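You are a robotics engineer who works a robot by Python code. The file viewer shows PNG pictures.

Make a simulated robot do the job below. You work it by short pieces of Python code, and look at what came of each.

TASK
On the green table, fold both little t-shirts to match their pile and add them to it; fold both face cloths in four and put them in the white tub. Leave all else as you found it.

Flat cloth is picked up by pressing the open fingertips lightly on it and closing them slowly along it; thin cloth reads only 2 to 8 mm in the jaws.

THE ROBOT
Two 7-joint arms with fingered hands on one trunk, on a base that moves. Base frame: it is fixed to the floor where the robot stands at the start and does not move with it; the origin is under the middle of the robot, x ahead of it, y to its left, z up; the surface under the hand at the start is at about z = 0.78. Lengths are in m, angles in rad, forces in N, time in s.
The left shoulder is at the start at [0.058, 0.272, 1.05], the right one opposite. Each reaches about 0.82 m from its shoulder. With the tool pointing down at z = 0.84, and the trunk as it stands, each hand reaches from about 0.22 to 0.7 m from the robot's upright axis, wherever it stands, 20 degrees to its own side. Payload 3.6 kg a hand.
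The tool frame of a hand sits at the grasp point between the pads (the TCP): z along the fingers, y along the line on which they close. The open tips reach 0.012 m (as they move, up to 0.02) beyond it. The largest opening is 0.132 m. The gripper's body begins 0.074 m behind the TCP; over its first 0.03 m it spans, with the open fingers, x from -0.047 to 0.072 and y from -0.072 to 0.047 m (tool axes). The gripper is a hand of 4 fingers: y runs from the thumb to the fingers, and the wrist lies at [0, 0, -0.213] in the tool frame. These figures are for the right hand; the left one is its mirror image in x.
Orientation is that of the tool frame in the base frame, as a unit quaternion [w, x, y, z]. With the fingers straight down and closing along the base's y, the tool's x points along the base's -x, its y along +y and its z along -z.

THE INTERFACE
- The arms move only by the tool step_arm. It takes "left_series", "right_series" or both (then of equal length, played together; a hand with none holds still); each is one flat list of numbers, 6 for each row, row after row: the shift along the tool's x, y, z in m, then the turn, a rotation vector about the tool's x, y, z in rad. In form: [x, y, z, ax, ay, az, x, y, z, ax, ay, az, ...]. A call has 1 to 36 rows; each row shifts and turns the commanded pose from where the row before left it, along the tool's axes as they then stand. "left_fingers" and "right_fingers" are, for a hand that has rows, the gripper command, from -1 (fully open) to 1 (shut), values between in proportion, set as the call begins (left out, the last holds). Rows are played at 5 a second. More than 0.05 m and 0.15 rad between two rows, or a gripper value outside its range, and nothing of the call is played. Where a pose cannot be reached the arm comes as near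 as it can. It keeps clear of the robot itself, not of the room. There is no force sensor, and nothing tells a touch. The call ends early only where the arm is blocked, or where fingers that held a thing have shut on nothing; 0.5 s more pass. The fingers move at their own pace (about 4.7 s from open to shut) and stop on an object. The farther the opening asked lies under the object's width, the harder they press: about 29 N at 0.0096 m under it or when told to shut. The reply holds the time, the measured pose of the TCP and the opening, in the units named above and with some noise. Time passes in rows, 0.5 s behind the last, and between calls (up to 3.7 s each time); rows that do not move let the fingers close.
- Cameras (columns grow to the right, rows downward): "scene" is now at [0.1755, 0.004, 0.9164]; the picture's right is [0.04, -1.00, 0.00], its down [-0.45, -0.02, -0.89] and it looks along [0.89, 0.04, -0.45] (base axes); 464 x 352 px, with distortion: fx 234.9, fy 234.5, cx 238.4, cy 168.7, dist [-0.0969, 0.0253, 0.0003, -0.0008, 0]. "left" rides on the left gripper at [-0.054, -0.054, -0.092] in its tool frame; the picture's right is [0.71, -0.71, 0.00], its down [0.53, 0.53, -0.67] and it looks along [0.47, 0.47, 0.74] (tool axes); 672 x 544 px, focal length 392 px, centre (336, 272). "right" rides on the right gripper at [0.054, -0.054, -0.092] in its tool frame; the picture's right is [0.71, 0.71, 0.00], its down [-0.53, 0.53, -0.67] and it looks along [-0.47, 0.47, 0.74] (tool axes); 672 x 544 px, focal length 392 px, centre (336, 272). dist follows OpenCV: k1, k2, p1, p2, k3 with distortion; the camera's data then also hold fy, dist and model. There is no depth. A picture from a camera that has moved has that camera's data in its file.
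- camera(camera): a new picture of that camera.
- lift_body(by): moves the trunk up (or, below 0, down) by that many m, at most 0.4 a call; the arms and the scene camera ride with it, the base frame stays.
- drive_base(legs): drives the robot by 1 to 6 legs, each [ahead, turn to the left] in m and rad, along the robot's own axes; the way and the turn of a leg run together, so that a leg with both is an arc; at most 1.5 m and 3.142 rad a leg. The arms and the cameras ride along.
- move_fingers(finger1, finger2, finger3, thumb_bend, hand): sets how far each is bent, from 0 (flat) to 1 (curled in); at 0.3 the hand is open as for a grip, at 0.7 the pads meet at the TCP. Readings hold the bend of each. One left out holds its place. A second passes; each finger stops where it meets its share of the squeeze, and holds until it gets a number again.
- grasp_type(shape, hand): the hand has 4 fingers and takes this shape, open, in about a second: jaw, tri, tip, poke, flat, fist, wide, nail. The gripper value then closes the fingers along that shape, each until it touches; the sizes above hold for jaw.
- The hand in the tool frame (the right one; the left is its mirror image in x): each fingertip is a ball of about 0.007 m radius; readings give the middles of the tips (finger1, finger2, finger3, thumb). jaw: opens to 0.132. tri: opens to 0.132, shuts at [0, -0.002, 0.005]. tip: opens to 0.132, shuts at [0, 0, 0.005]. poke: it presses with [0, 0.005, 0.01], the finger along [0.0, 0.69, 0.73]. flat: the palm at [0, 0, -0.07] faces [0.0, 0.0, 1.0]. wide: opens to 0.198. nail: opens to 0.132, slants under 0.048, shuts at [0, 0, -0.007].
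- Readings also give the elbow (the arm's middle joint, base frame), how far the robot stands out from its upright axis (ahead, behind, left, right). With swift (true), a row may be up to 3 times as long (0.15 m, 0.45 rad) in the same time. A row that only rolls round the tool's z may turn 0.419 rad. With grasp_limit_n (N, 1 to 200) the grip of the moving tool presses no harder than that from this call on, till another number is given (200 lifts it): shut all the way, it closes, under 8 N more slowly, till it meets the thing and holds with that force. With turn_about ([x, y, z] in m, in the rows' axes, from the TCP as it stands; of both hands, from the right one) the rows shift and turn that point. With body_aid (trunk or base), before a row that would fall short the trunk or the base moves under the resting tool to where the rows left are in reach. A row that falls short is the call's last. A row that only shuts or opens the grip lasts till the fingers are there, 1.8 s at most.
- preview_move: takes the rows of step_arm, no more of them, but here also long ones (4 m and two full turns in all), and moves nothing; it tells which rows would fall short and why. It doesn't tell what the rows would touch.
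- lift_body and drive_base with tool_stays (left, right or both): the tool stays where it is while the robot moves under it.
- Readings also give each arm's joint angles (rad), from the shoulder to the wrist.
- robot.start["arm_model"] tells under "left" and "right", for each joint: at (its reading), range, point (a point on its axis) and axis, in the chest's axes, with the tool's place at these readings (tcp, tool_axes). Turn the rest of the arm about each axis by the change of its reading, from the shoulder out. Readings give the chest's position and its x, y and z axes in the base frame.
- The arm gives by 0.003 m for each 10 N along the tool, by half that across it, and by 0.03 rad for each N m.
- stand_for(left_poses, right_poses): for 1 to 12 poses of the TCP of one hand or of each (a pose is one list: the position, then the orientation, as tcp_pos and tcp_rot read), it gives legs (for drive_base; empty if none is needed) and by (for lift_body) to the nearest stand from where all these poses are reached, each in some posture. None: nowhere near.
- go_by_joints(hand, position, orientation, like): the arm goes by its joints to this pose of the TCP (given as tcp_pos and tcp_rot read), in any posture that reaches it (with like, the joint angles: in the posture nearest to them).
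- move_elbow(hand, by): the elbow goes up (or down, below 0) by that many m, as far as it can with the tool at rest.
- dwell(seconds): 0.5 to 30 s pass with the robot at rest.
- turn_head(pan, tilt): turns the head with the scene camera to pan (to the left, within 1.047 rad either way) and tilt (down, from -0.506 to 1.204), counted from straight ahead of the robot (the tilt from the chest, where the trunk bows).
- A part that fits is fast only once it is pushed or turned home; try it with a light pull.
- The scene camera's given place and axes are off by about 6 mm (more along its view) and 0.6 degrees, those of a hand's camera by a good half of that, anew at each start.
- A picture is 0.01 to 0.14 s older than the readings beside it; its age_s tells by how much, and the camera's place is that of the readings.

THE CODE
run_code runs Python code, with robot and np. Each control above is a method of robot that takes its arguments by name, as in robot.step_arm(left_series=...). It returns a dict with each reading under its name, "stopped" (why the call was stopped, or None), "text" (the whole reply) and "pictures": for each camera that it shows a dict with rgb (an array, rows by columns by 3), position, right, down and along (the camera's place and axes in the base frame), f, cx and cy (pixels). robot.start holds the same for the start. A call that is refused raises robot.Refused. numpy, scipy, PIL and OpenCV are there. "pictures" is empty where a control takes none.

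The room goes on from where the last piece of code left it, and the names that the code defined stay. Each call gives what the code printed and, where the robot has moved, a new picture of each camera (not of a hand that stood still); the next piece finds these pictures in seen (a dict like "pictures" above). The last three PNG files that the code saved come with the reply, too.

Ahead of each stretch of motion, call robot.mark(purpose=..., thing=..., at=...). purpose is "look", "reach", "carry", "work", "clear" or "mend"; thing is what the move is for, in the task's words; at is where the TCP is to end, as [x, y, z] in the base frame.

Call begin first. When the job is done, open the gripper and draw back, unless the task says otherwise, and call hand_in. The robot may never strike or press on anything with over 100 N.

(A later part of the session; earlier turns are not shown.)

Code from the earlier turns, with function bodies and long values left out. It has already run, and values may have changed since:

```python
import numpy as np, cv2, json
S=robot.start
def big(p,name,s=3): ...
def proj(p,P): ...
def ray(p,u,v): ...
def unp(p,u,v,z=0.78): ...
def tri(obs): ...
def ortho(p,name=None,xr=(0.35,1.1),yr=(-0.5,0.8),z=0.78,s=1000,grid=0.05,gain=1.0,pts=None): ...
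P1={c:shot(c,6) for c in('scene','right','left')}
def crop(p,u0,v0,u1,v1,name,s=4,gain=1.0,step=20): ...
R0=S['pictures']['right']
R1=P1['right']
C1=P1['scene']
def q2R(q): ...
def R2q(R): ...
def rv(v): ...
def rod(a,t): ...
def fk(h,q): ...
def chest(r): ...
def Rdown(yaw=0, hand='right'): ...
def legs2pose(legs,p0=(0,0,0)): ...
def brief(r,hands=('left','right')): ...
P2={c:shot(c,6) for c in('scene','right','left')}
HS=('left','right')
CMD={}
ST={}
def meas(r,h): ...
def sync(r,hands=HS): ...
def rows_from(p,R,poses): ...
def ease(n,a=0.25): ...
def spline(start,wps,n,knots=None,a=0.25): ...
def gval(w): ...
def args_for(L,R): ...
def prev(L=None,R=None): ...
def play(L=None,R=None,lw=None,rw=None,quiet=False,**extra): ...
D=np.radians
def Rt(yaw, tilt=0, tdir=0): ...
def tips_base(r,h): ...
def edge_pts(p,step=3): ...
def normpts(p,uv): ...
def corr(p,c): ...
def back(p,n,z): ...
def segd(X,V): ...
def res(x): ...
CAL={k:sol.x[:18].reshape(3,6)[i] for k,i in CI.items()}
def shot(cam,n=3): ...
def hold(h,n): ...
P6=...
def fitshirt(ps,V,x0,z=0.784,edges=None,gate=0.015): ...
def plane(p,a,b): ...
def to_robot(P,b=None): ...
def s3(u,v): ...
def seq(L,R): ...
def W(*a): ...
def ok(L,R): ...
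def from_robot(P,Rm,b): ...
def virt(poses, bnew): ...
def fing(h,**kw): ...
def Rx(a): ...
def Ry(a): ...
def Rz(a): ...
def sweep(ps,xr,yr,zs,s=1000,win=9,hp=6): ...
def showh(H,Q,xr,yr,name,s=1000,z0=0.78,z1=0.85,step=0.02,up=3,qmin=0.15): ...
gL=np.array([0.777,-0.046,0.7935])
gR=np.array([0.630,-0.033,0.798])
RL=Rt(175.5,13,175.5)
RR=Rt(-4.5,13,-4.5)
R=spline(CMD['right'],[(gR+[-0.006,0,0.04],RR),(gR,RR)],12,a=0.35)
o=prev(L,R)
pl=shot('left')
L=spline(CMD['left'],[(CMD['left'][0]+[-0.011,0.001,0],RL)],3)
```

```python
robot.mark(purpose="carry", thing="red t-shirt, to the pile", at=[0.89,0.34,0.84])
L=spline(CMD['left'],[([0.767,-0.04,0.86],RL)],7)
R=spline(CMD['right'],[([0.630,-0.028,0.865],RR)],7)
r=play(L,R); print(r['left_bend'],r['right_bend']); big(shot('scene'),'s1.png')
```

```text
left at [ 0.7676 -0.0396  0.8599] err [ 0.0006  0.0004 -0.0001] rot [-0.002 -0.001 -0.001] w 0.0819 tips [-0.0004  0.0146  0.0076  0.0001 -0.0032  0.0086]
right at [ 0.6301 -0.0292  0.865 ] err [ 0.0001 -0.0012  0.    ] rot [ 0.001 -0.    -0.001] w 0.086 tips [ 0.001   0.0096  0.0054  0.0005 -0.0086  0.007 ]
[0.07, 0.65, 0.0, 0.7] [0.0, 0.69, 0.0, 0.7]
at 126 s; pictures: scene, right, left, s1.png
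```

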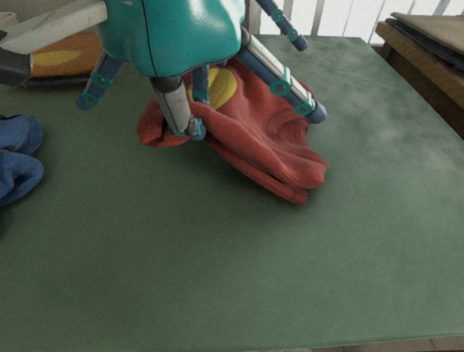

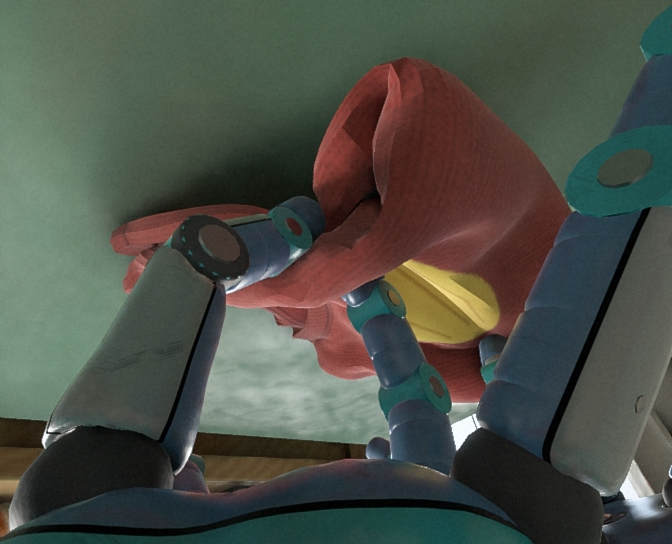

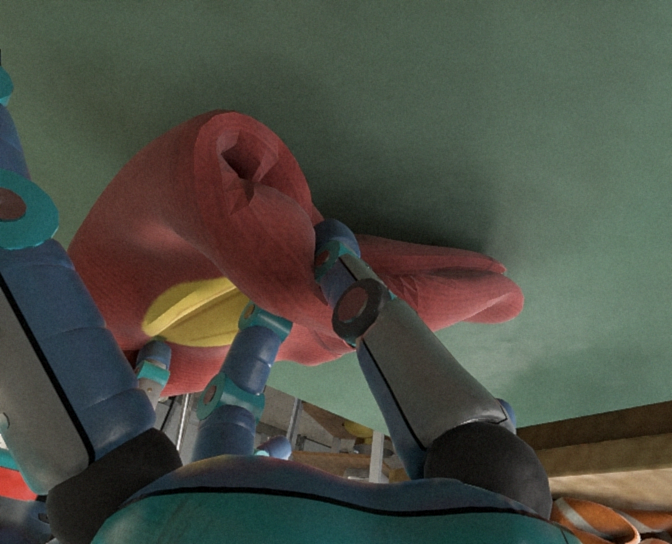

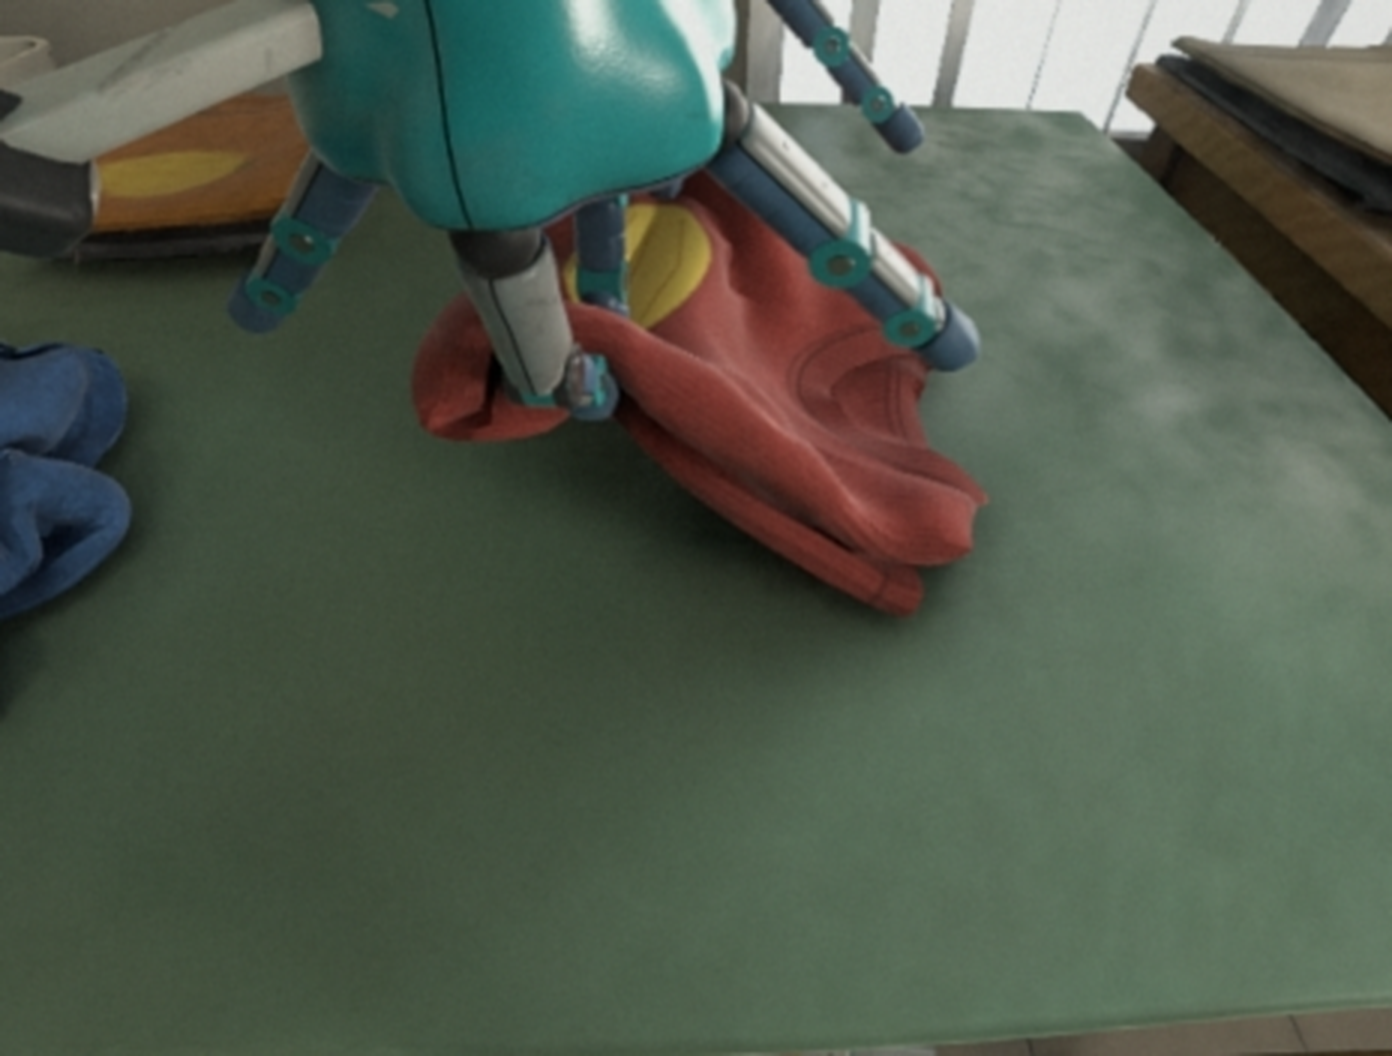

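```python
def pair_init():
    c=(CMD['left'][0]+CMD['right'][0])/2
    return dict(c=c,d={h:CMD[h][0]-c for h in HS},R={h:CMD[h][1] for h in HS})
def pair(PI,start,wps,n,knots=None,a=0.25):
    sp=spline(start,wps,n,knots,a)
    return [[(c+Q@PI['d'][h],Q@PI['R'][h]) for c,Q in sp] for h in HS]
PI=pair_init()
b=ST['r']['robot x, y, heading']
cend,_=from_robot([0.535,0.05,1.02],np.eye(3),b)
def tiltf(t,tdir): return rod(np.array([np.sin(D(tdir)),-np.cos(D(tdir)),0.]),D(t))
Qend=tiltf(18,-12.2)@Rz(82.3)
L,R=pair(PI,(PI['c'],np.eye(3)),[(PI['c']+[0.005,0.0,0.085],Rz(3)),(PI['c']+[0.06,-0.01,0.145],tiltf(7,-54)@Rz(40)),(cend,Qend)],26,knots=[0,0.25,0.6,1],a=0.2)
o=prev(L,R)
if 'every row is in reach' in o['text']:
    r=play(L,R); brief(r); big(shot('scene'),'s1.png')
```

```text
left_series 26 max step 0.0163 0.092
right_series 26 max step 0.0163 0.092
every row is in reach
left fingertips at the last pose, as now bent (base frame): [[0.764, 0.036, 0.996], [0.852, 0.0, 1.014], [0.944, -0.002, 1.06], [0.858, 0.015, 1.008]]
right fingertips at the last pose, as now bent (base frame): [[0.726, -0.103, 1.002], [0.825, -0.111, 1.019], [0.91, -0.143, 1.065], [0.823, -0.128, 1.013]]
left at [0.8551 0.0141 1.0173] err [ 0.0008 -0.0003 -0.0005] rot [0.003 0.004 0.004] w 0.0816 tips [-0.0004  0.0146  0.0076  0.0001 -0.0032  0.0086]
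right at [ 0.8223 -0.1205  1.0225] err [-0.0003 -0.0011  0.0003] rot [ 0.006 -0.006 -0.   ] w 0.087 tips [-0.0002  0.0073  0.0045  0.0005 -0.0086  0.007 ]
t 131.4 stopped None base [0.3011, -0.058, -0.083] chest [0.3102, -0.0594, 1.1197] out [0.65, 0.26, 0.43, 0.39]
  left [0.8551, 0.0141, 1.0173] [0.126, 0.975, -0.12, 0.141] w 0.0816 bend [0.07, 0.65, 0.0, 0.7] q [2.197, 0.82, -2.129, 1.609, -0.892, 0.735, 2.258] elb [0.62, 0.2719, 1.3259]
  right [0.8223, -0.1205, 1.0225] [0.169, 0.087, 0.977, 0.098] w 0.087 bend [0.0, 0.7, 0.0, 0.7] q [1.655, 0.6, -1.175, 1.571, 1.415, -1.417, -0.148] elb [0.627, -0.4149, 1.183]
at 133 s; pictures: scene, right, left, s1.png
```

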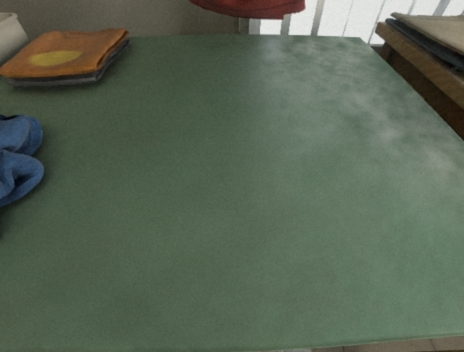

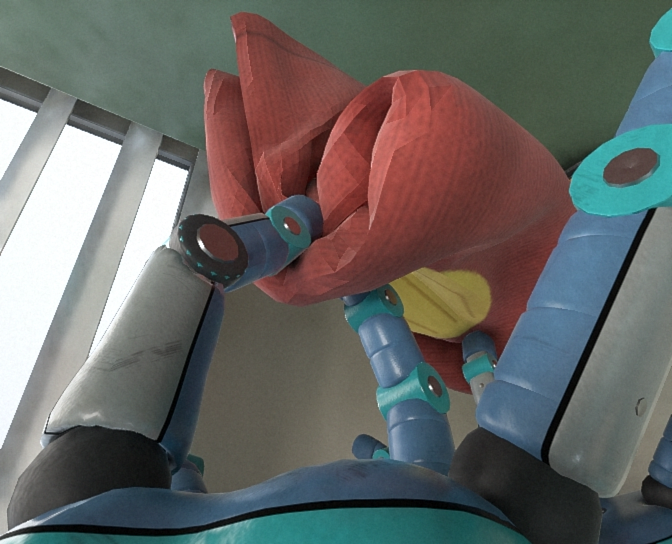

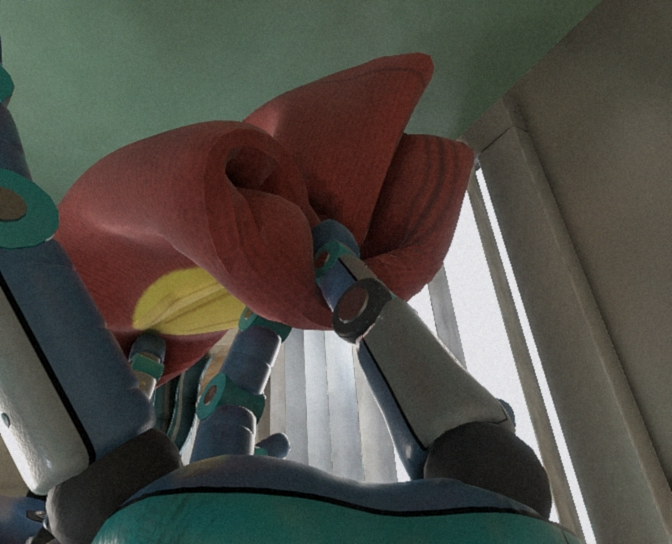

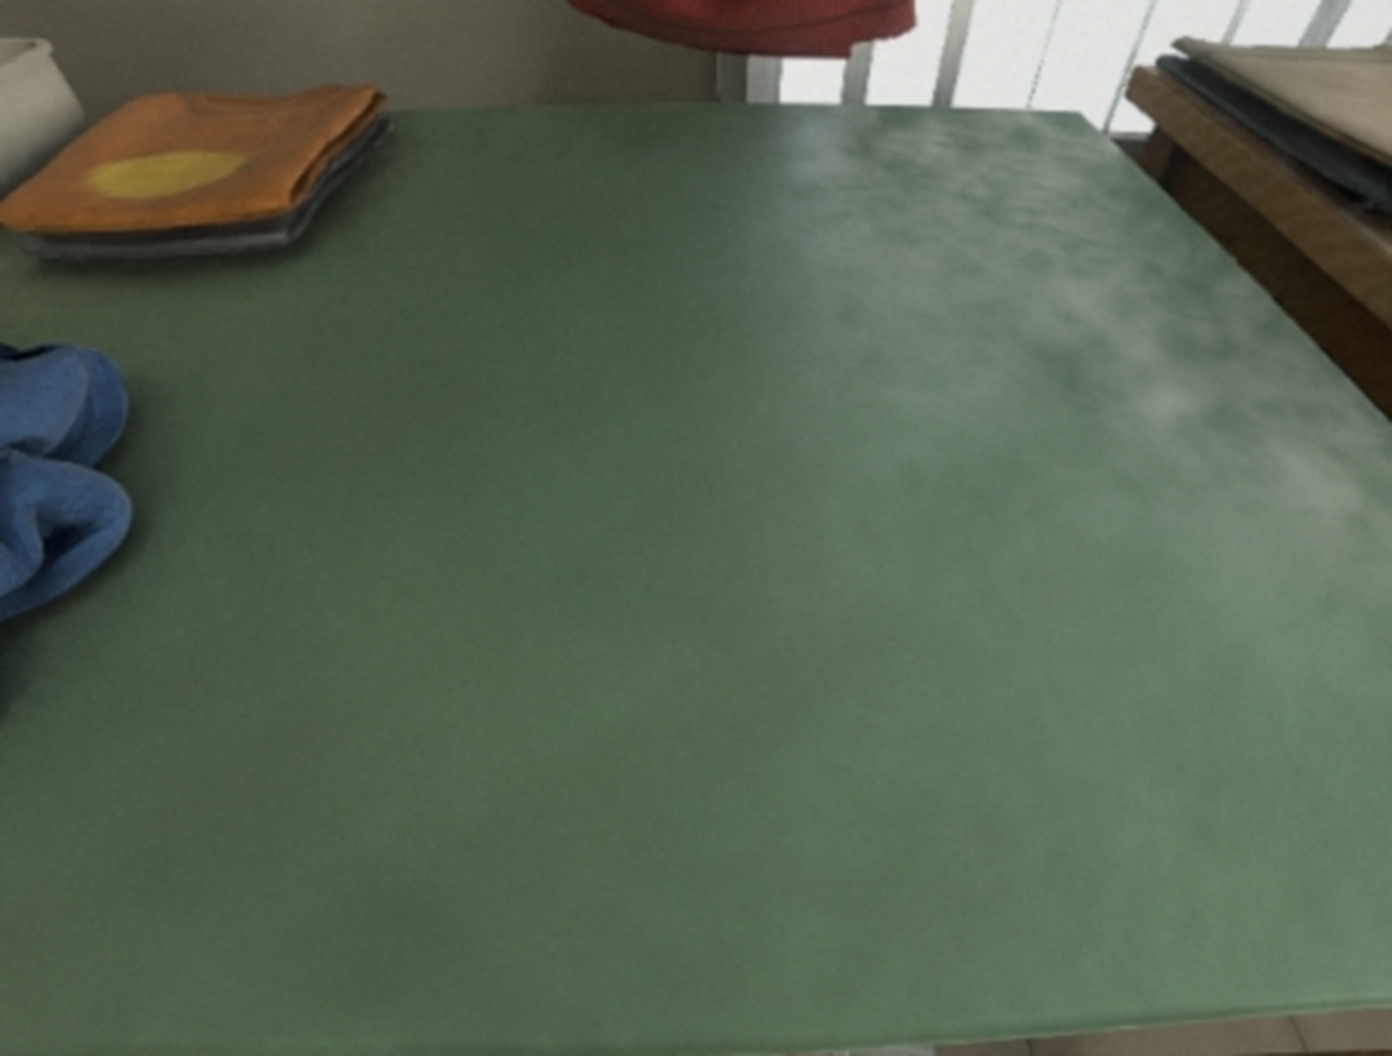

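```python
legs=[[-0.22,-0.75],[0,1.6],[0.232,-0.6]]
print(legs2pose(legs,ST['r']['robot x, y, heading']))
r=robot.drive_base(legs=legs); brief(r); sync(r)
PB={c:shot(c,4) for c in('scene','right','left')}
big(PB['scene'],'s1.png')
ortho(PB['scene'],'o1.png',xr=(0.76,1.1),yr=(0.1,0.46),z=0.82,s=2500,gain=1.7,grid=0.02)
```

```text
[0.3124 0.1399 0.167 ]
t 144.0 stopped stopped in leg 2: the robot was blocked (the scanner: something stands in the base's way); the commanded pose is now the measured one base [0.1108, 0.0186, -0.049] chest [0.1188, 0.0197, 1.1195] out [0.65, 0.26, 0.43, 0.39]
  left [0.6601, 0.1138, 1.0171] [0.125, 0.976, -0.103, 0.146] w 0.0813 bend [0.08, 0.65, 0.0, 0.7] q [2.197, 0.824, -2.129, 1.616, -0.897, 0.726, 2.258] elb [0.4158, 0.3628, 1.3269]
  right [0.6331, -0.0225, 1.0218] [0.167, 0.068, 0.979, 0.101] w 0.087 bend [0.0, 0.7, 0.0, 0.7] q [1.653, 0.599, -1.175, 1.571, 1.415, -1.417, -0.15] elb [0.449, -0.324, 1.1831]
at 145 s; pictures: scene, right, left, s1.png, o1.png
```

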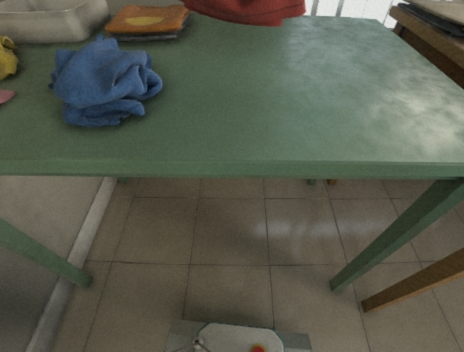

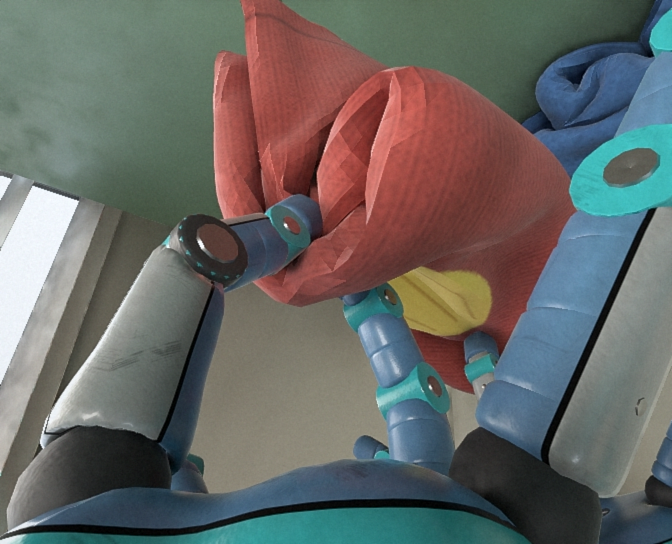

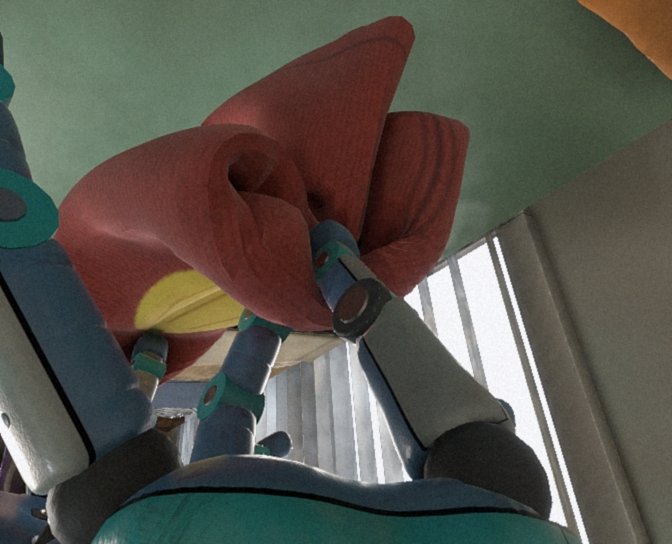

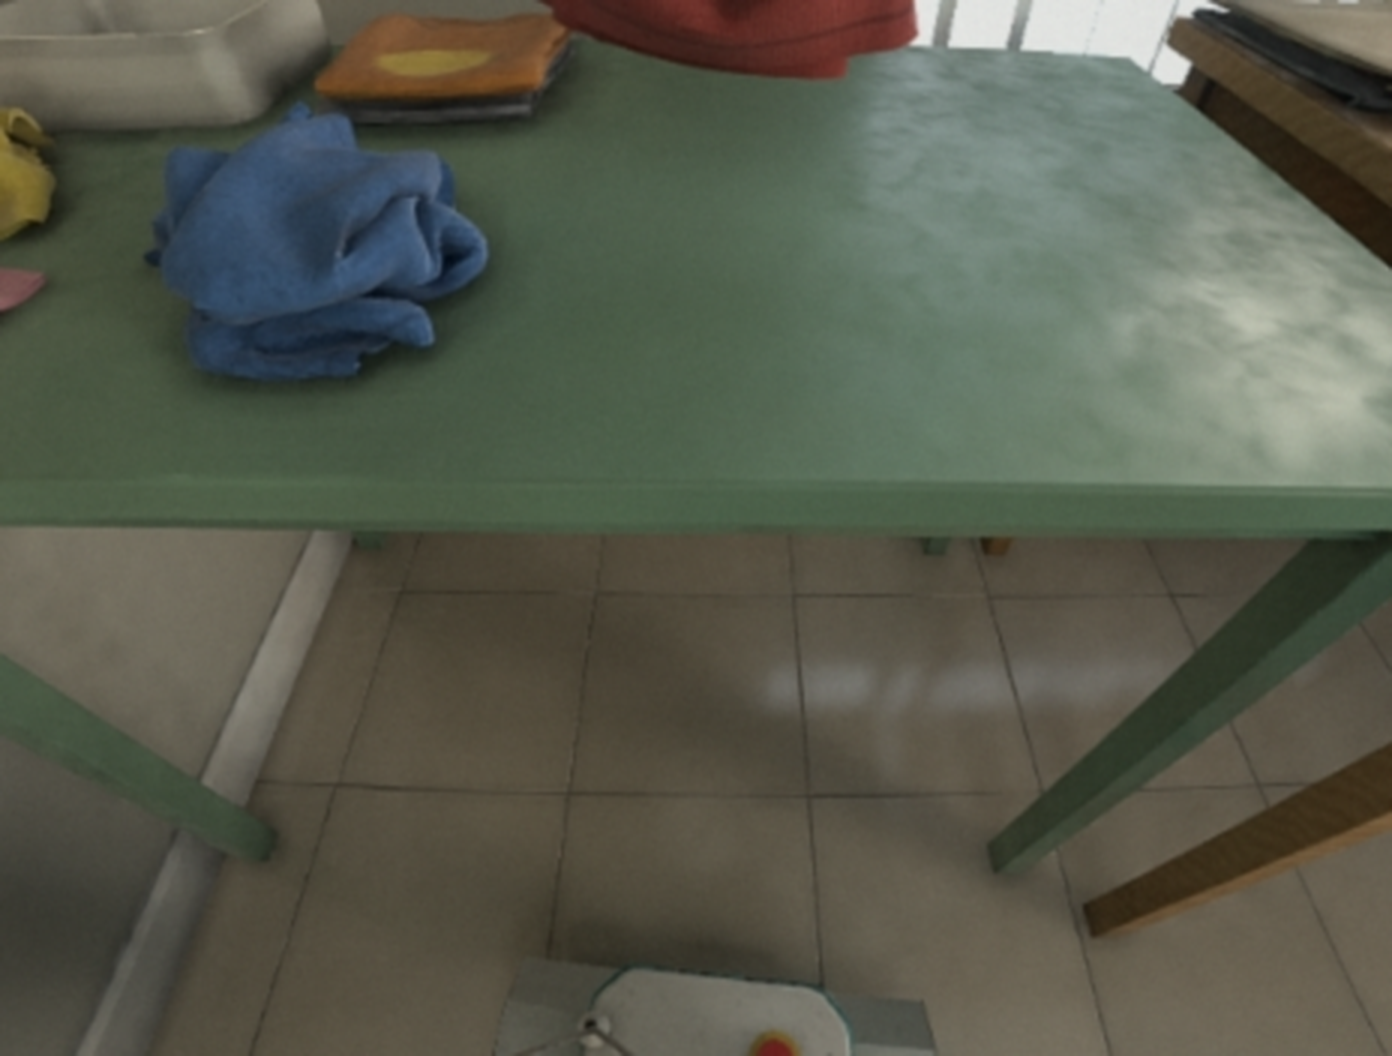

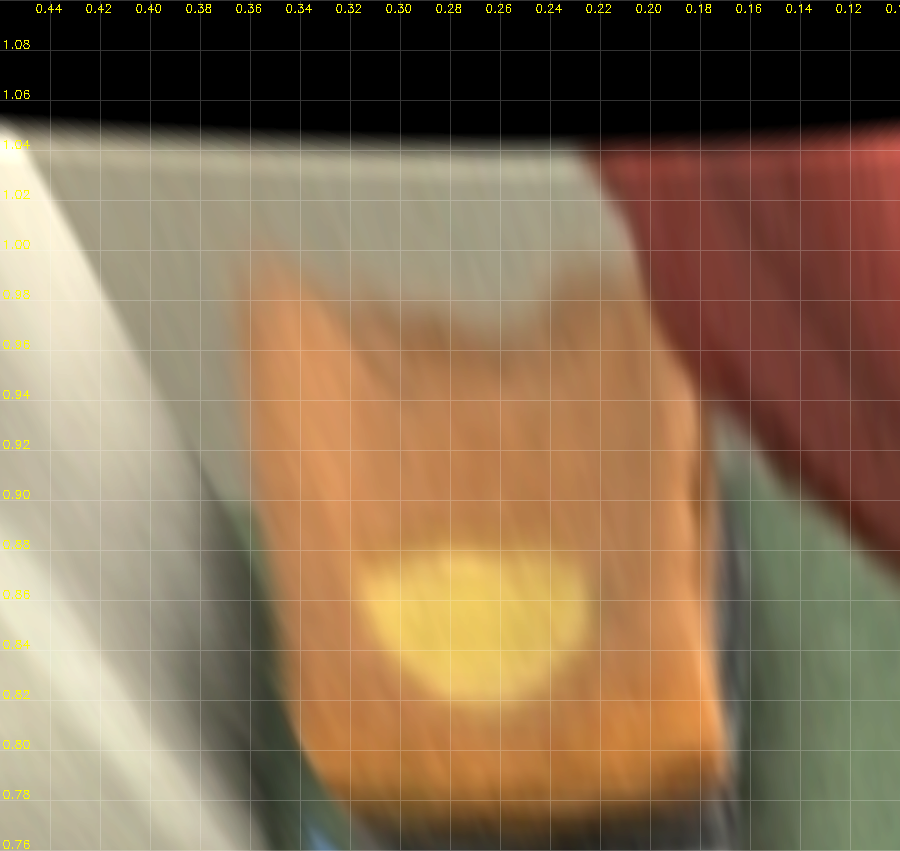

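```python
print(r['text'][:400])
L0=corr(S['pictures']['left'],CAL['left']); L1=corr(P1['left'],CAL['left']); L2=corr(P2['left'],CAL['left'])
print('bin top',tri([(L0,462,213),(L1,437,148)]))
ortho(L0,'o1.png',xr=(-0.7,0.6),yr=(-0.3,0.9),z=0.0,s=750,grid=0.1,gain=1.3)
ortho(L1,'o2.png',xr=(-0.7,0.6),yr=(-0.3,0.9),z=0.0,s=750,grid=0.1,gain=1.3)
ortho(P6['left'],'o3.png',xr=(-0.7,0.6),yr=(-0.3,0.9),z=0.0,s=750,grid=0.1,gain=1.5)
```

```text
clock: 144.0
left_tcp_pos: [0.6601, 0.1138, 1.0171]
left_tcp_rot: [0.125, 0.976, -0.103, 0.146]
left_width: 0.0813
left_shape: fingers
left_bend: [0.08, 0.65, 0.0, 0.7]
left_fingertips: [[-0.0949, 0.0004, -0.0083], [-0.0004, 0.0146, 0.0076], [0.1, 0.0004, -0.0125], [0.0001, -0.0032, 0.0086]]
left_joint angles: [2.197, 0.824, -2.129, 1.616, -0.897, 0.726, 2.258]
left_elbow: [0.4158, 0.3628, 1.3269]
bin top (array([-0.1925,  0.4216,  0.3341]), [array([ 1.5, -0.6]), array([-1.1,  0.5])])
at 145 s; pictures: o1.png, o2.png, o3.png
```

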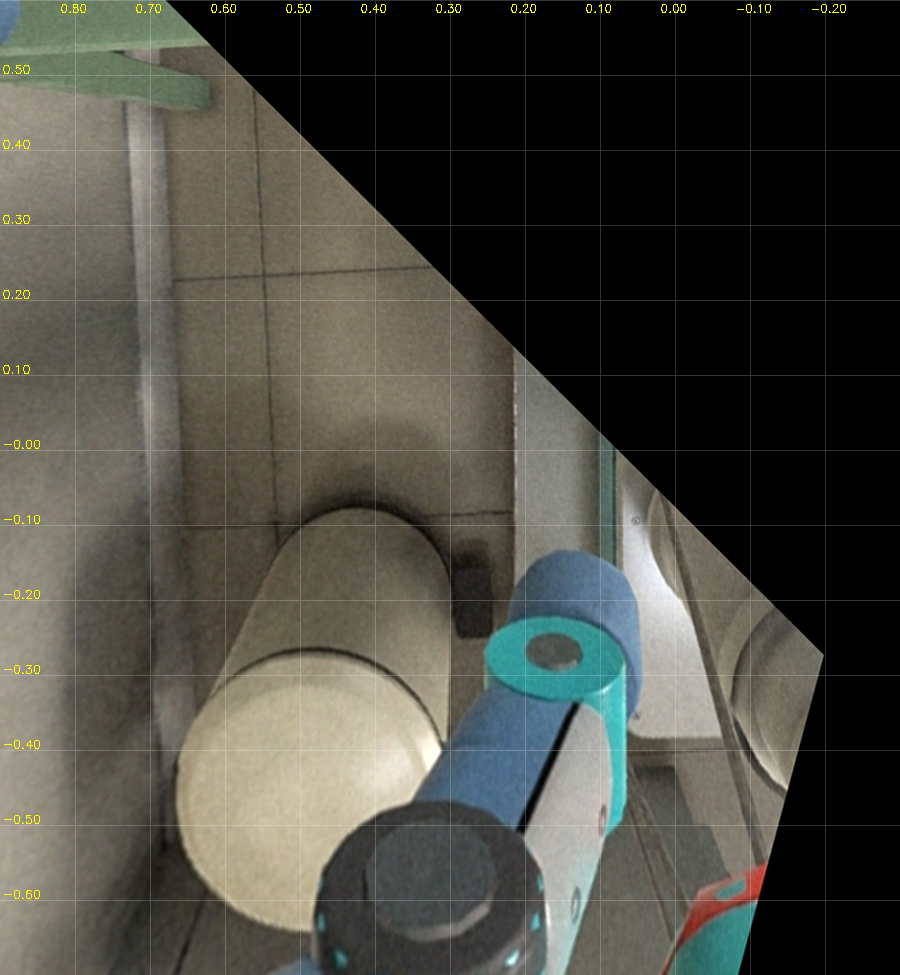

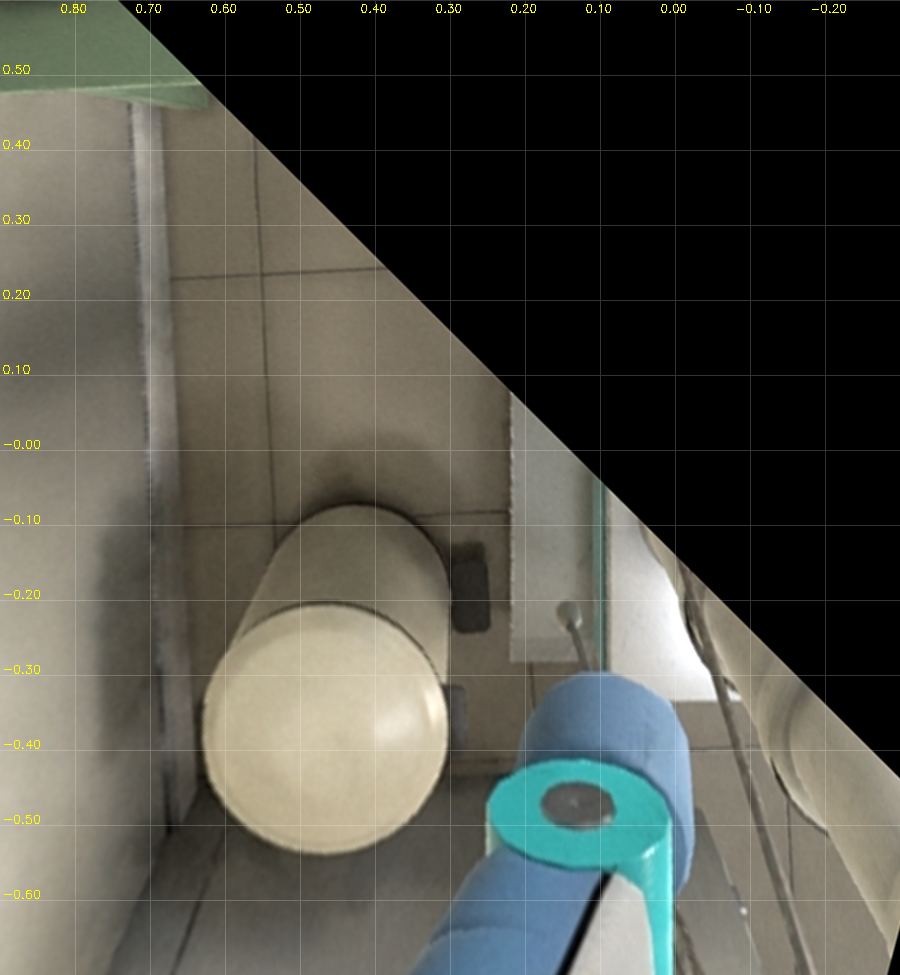

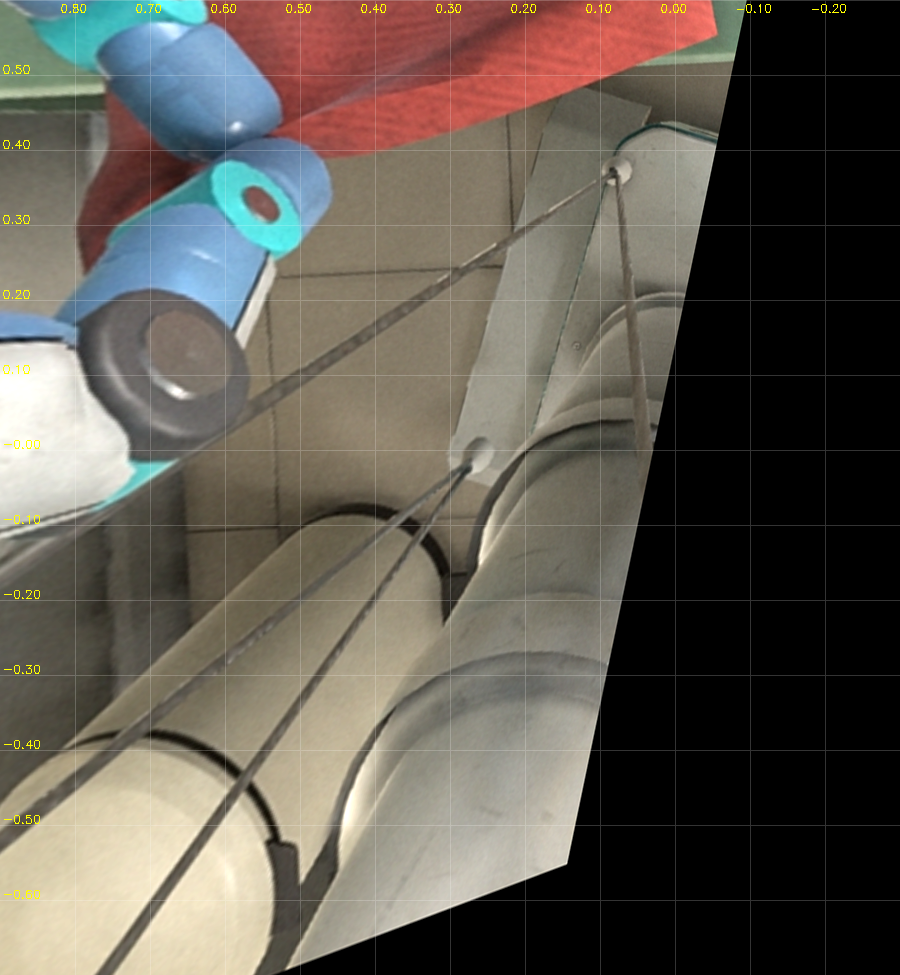

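```python
legs=[[0.045,0.0],[0,0.95],[0.187,-0.73]]
print(legs2pose(legs,ST['r']['robot x, y, heading']))
r=robot.drive_base(legs=legs); brief(r); sync(r)
PB={c:shot(c,4) for c in('scene','right','left')}
big(PB['scene'],'s1.png')
ortho(PB['scene'],'o1.png',xr=(0.76,1.1),yr=(0.1,0.46),z=0.815,s=2500,gain=1.7,grid=0.02)
```

```text
[0.313  0.1098 0.171 ]
t 150.3 stopped None base [0.3111, 0.1152, 0.168] chest [0.3207, 0.116, 1.1195] out [0.65, 0.26, 0.43, 0.39]
  left [0.8293, 0.3237, 1.0168] [0.109, 0.981, 0.003, 0.159] w 0.0813 bend [0.08, 0.65, 0.0, 0.7] q [2.197, 0.822, -2.129, 1.614, -0.897, 0.726, 2.258] elb [0.5369, 0.5151, 1.3261]
  right [0.832, 0.1848, 1.0214] [0.153, -0.037, 0.98, 0.119] w 0.087 bend [0.0, 0.7, 0.0, 0.7] q [1.651, 0.599, -1.171, 1.569, 1.415, -1.417, -0.152] elb [0.7171, -0.15, 1.1819]
at 153 s; pictures: scene, right, left, s1.png, o1.png
```

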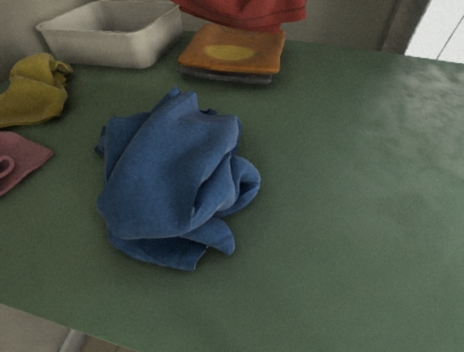

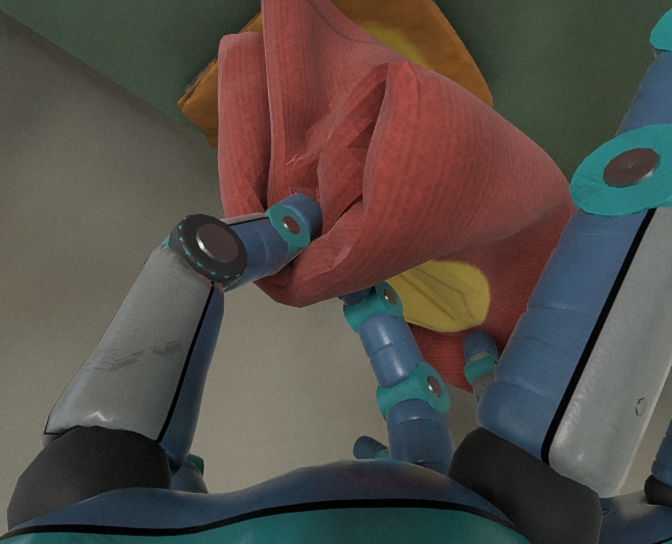

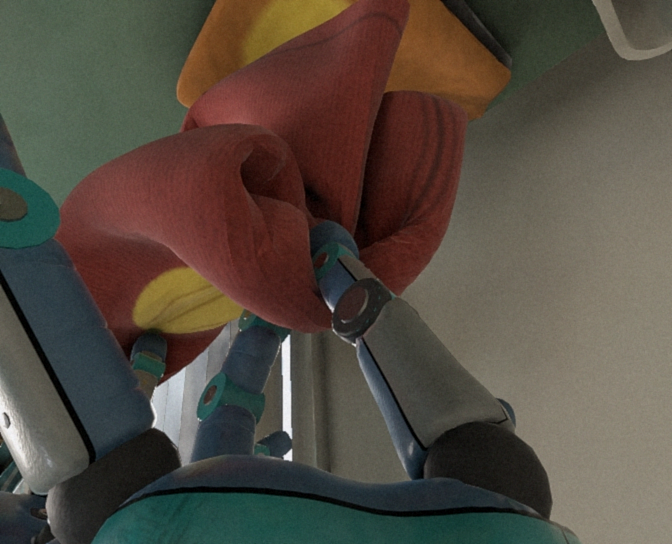

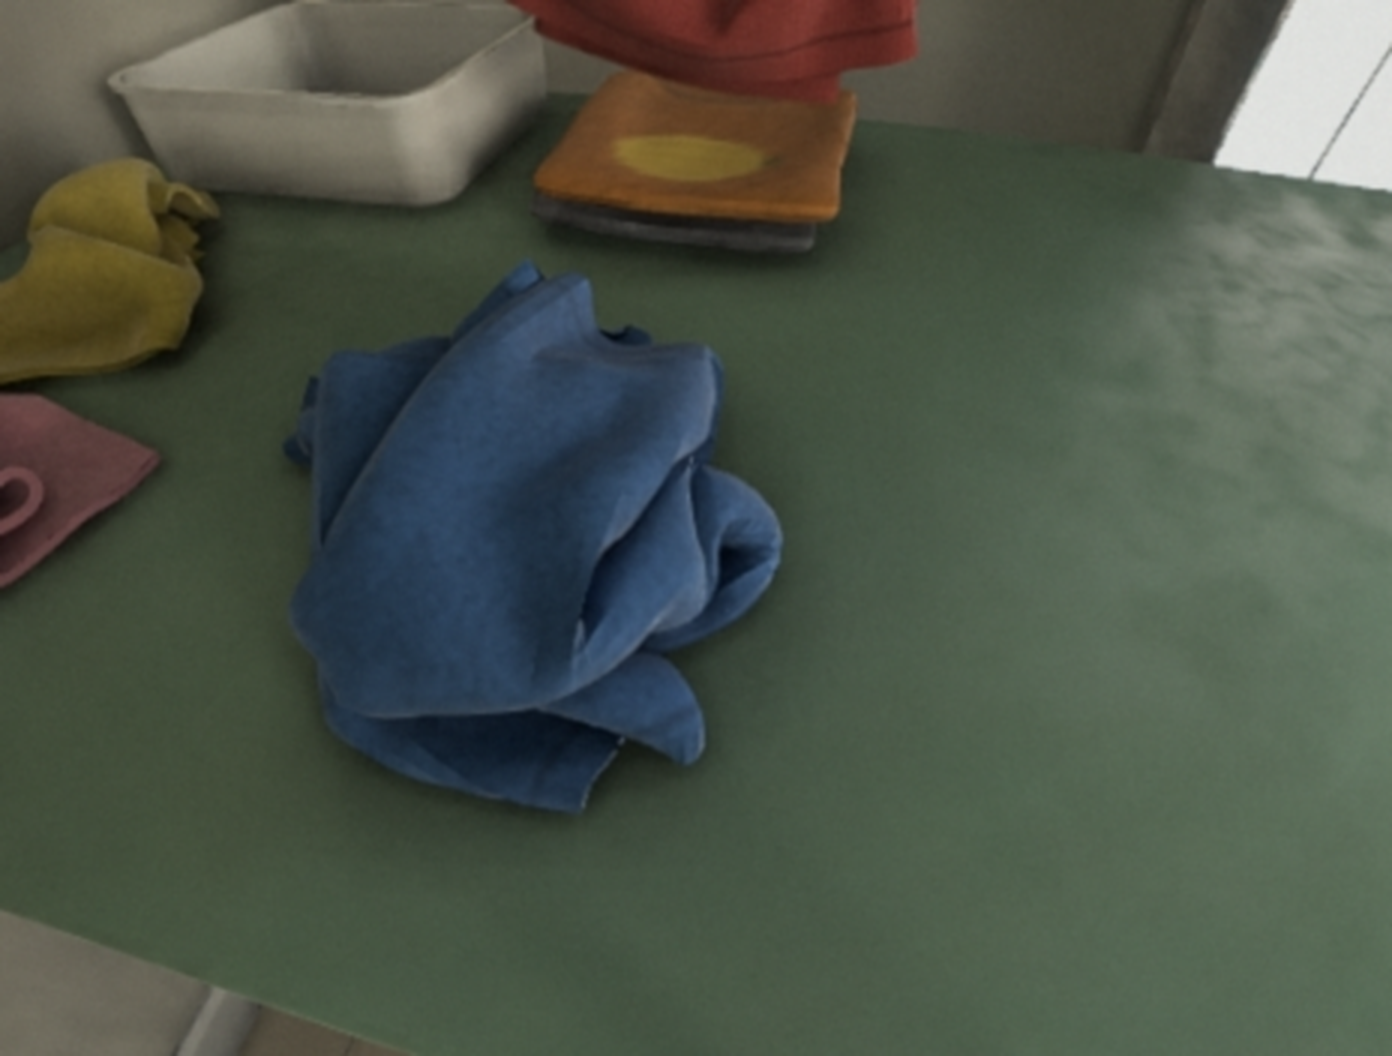

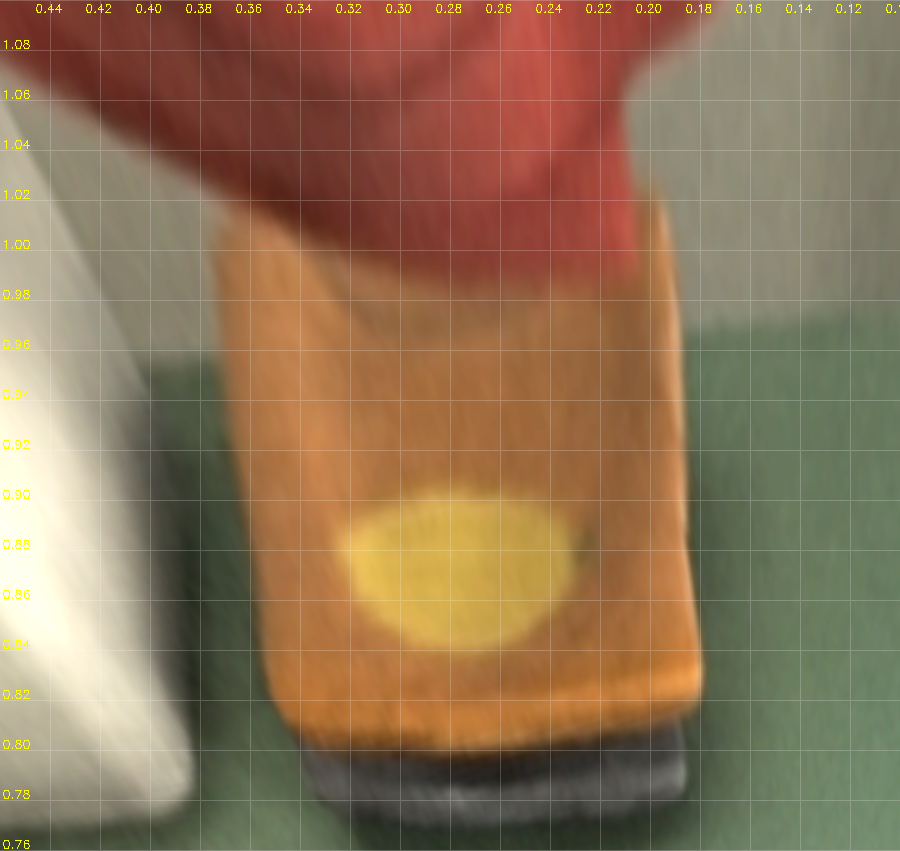

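```python
pl,pr,ps=PB['left'],PB['right'],PB['scene']
print('pile far-left',tri([(pl,512,75),(ps,*s3(612,74))]), unp(pl,478,115,0.82))
print('pile near/far right',unp(pl,178,100,0.815),unp(pr,180,104,0.82),unp(pr,492,100,0.815))
print('near-right',tri([(ps,*s3(836,212)),(corr(R1,CAL['right']),283,220),(corr(P2['right'],CAL['right']),449,198)]))
print('near-left',tri([(ps,*s3(535,182)),(corr(R1,CAL['right']),345,261),(corr(R0,CAL['right']),348,410)]))
print('tub near right rim',tri([(ps,*s3(405,97)),(corr(R1,CAL['right']),365,296),(corr(C1,CAL['scene']),131,83)]))
print('tub far right rim',unp(pl,622,55,0.857),unp(pl,596,5,0.857))
print('hem L',tri([(pl,405,-2),(ps,*s3(507,2))]),'collar L',tri([(pl,466,110),(pl,466,110.1)])[0]*0)
ortho(corr(P2['right'],CAL['right']),'o1.png',xr=(0.76,1.1),yr=(0.1,0.5),z=0.818,s=2500,gain=1.4,grid=0.02)
ortho(corr(R1,CAL['right']),'o2.png',xr=(0.76,1.1),yr=(0.3,0.72),z=0.857,s=2200,gain=1.2,grid=0.02)
```

```text
pile far-left (array([0.9981, 0.3726, 0.8163]), [array([-0.,  0.]), array([ 0., -0.])]) [1.0112 0.3377 0.82  ]
pile near/far right [0.828  0.1817 0.815 ] [1.013  0.1874 0.82  ] [0.8188 0.3418 0.815 ]
near-right (array([0.8245, 0.1771, 0.816 ]), [array([1.4, 0.5]), array([1.4, 0.6]), array([-0.6,  0.4])])
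near-left (array([0.8135, 0.3439, 0.8169]), [array([ 1.3, -0.4]), array([0.5, 0.8]), array([ 0.7, -1.2])])
tub near right rim (array([0.8357, 0.4317, 0.8466]), [array([1.5, 0.7]), array([ 0.6, -0.1]), array([-0.4, -0.4])])
tub far right rim [0.9964 0.4315 0.857 ] [0.9499 0.4274 0.857 ]
hem L (array([0.8479, 0.3645, 0.8966]), [array([ 0.3, -1.6]), array([ 0.3, -0.2])]) collar L [0. 0. 0.]
at 153 s; pictures: o1.png, o2.png
```

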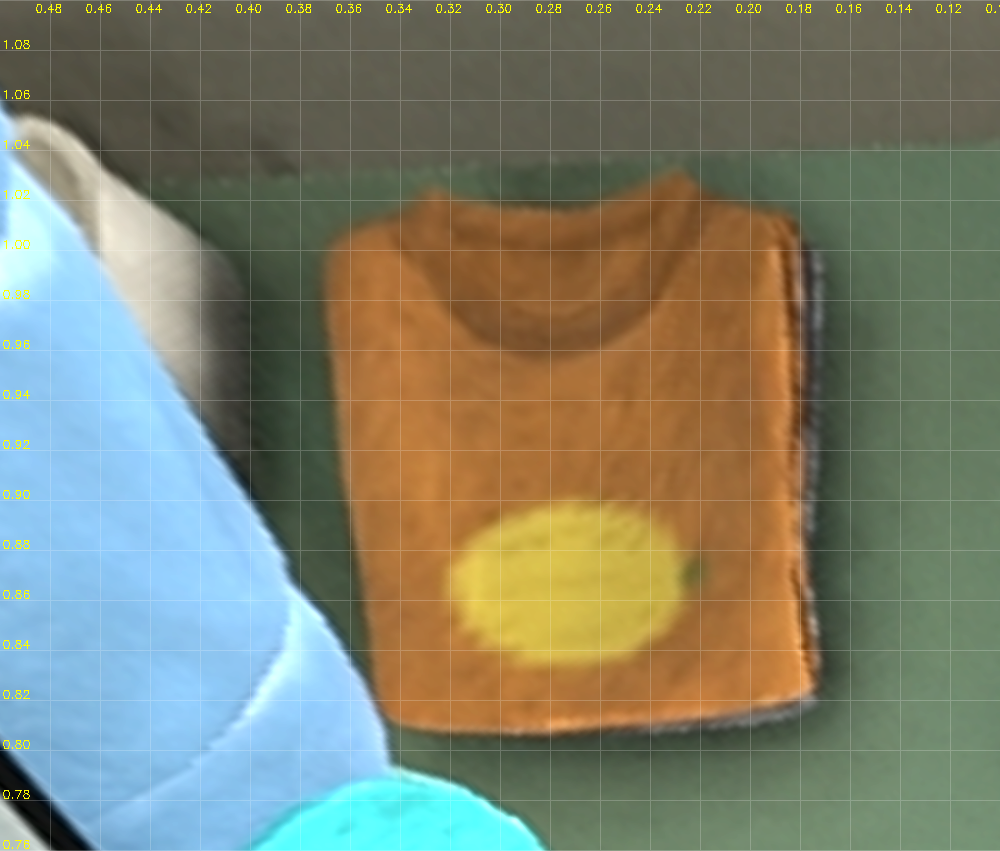

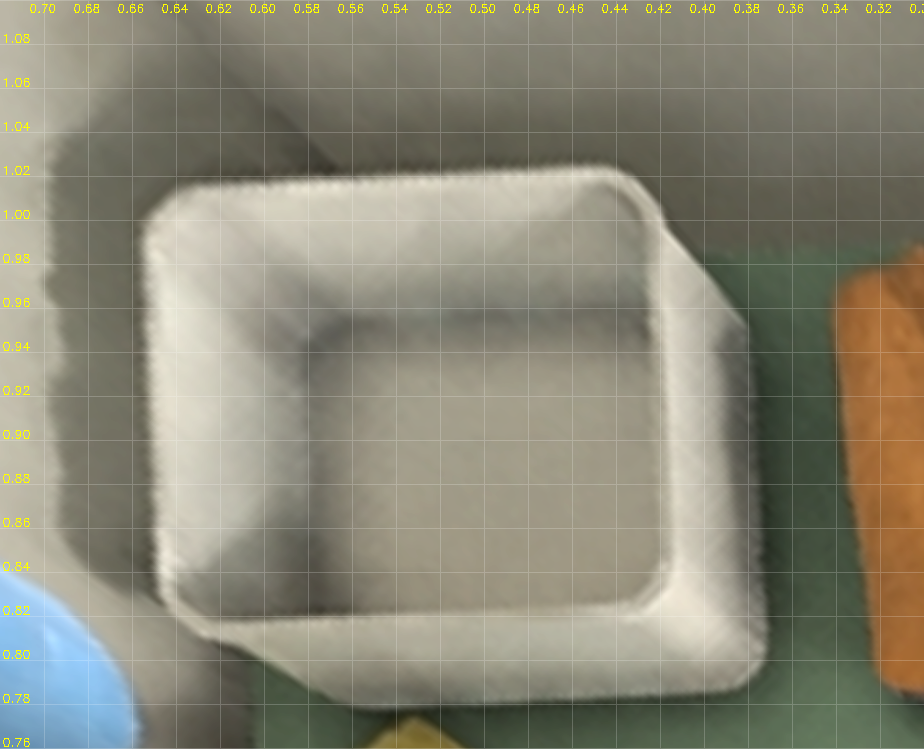

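```python
robot.mark(purpose="carry", thing="red t-shirt, onto the pile", at=[0.87,0.337,0.838])
PI=pair_init()
def pl_(x,z): return np.array([x,0.265+(x-0.82)*0.068,z])
def Qp(t): return tiltf(t-18,3.9)@Rz(2.8)
for tA in (36,40,44,48):
    L,R=pair(PI,(PI['c'],np.eye(3)),[(pl_(0.94,1.01),Qp(tA-8)),(pl_(0.99,0.985),Qp(tA)),(pl_(0.985,0.955),Qp(tA))],16,knots=[0,0.45,0.8,1])
    good,t=ok(L,R); print(tA,t)
    if good: break
if good:
    r=play(L,R); brief(r); PB={c:shot(c,3) for c in('scene','right','left')}; crop(PB['scene'],130,0,370,120,'c1.png',s=5,gain=1.7)
```

```text
36 every row is in reach
left at [0.9813 0.3455 0.9532] err [ 0.0003 -0.0001  0.0004] rot [ 0.003 -0.    -0.004] w 0.0857 tips [-0.0004  0.0146  0.0076  0.0005 -0.0022  0.0079]
right at [0.9883 0.2072 0.9576] err [-0.0007  0.0003  0.0004] rot [ 0.    -0.005 -0.   ] w 0.087 tips [-0.0006  0.0069  0.0043  0.0008 -0.0098  0.0082]
t 156.3 stopped None base [0.3112, 0.1152, 0.168] chest [0.3205, 0.1161, 1.1192] out [0.78, 0.26, 0.38, 0.36]
  left [0.9813, 0.3455, 0.9532] [0.097, 0.945, 0.006, 0.313] w 0.0857 bend [0.0, 0.65, 0.0, 0.7] q [1.904, 0.567, -2.142, 1.101, -1.012, 0.454, 2.154] elb [0.6019, 0.474, 1.232]
  right [0.9883, 0.2072, 0.9576] [0.304, -0.078, 0.942, 0.122] w 0.087 bend [0.0, 0.7, 0.0, 0.7] q [1.569, 0.398, -1.29, 1.033, 1.124, -1.03, -0.496] elb [0.7151, -0.097, 1.134]
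at 158 s; pictures: scene, right, left, c1.png
```

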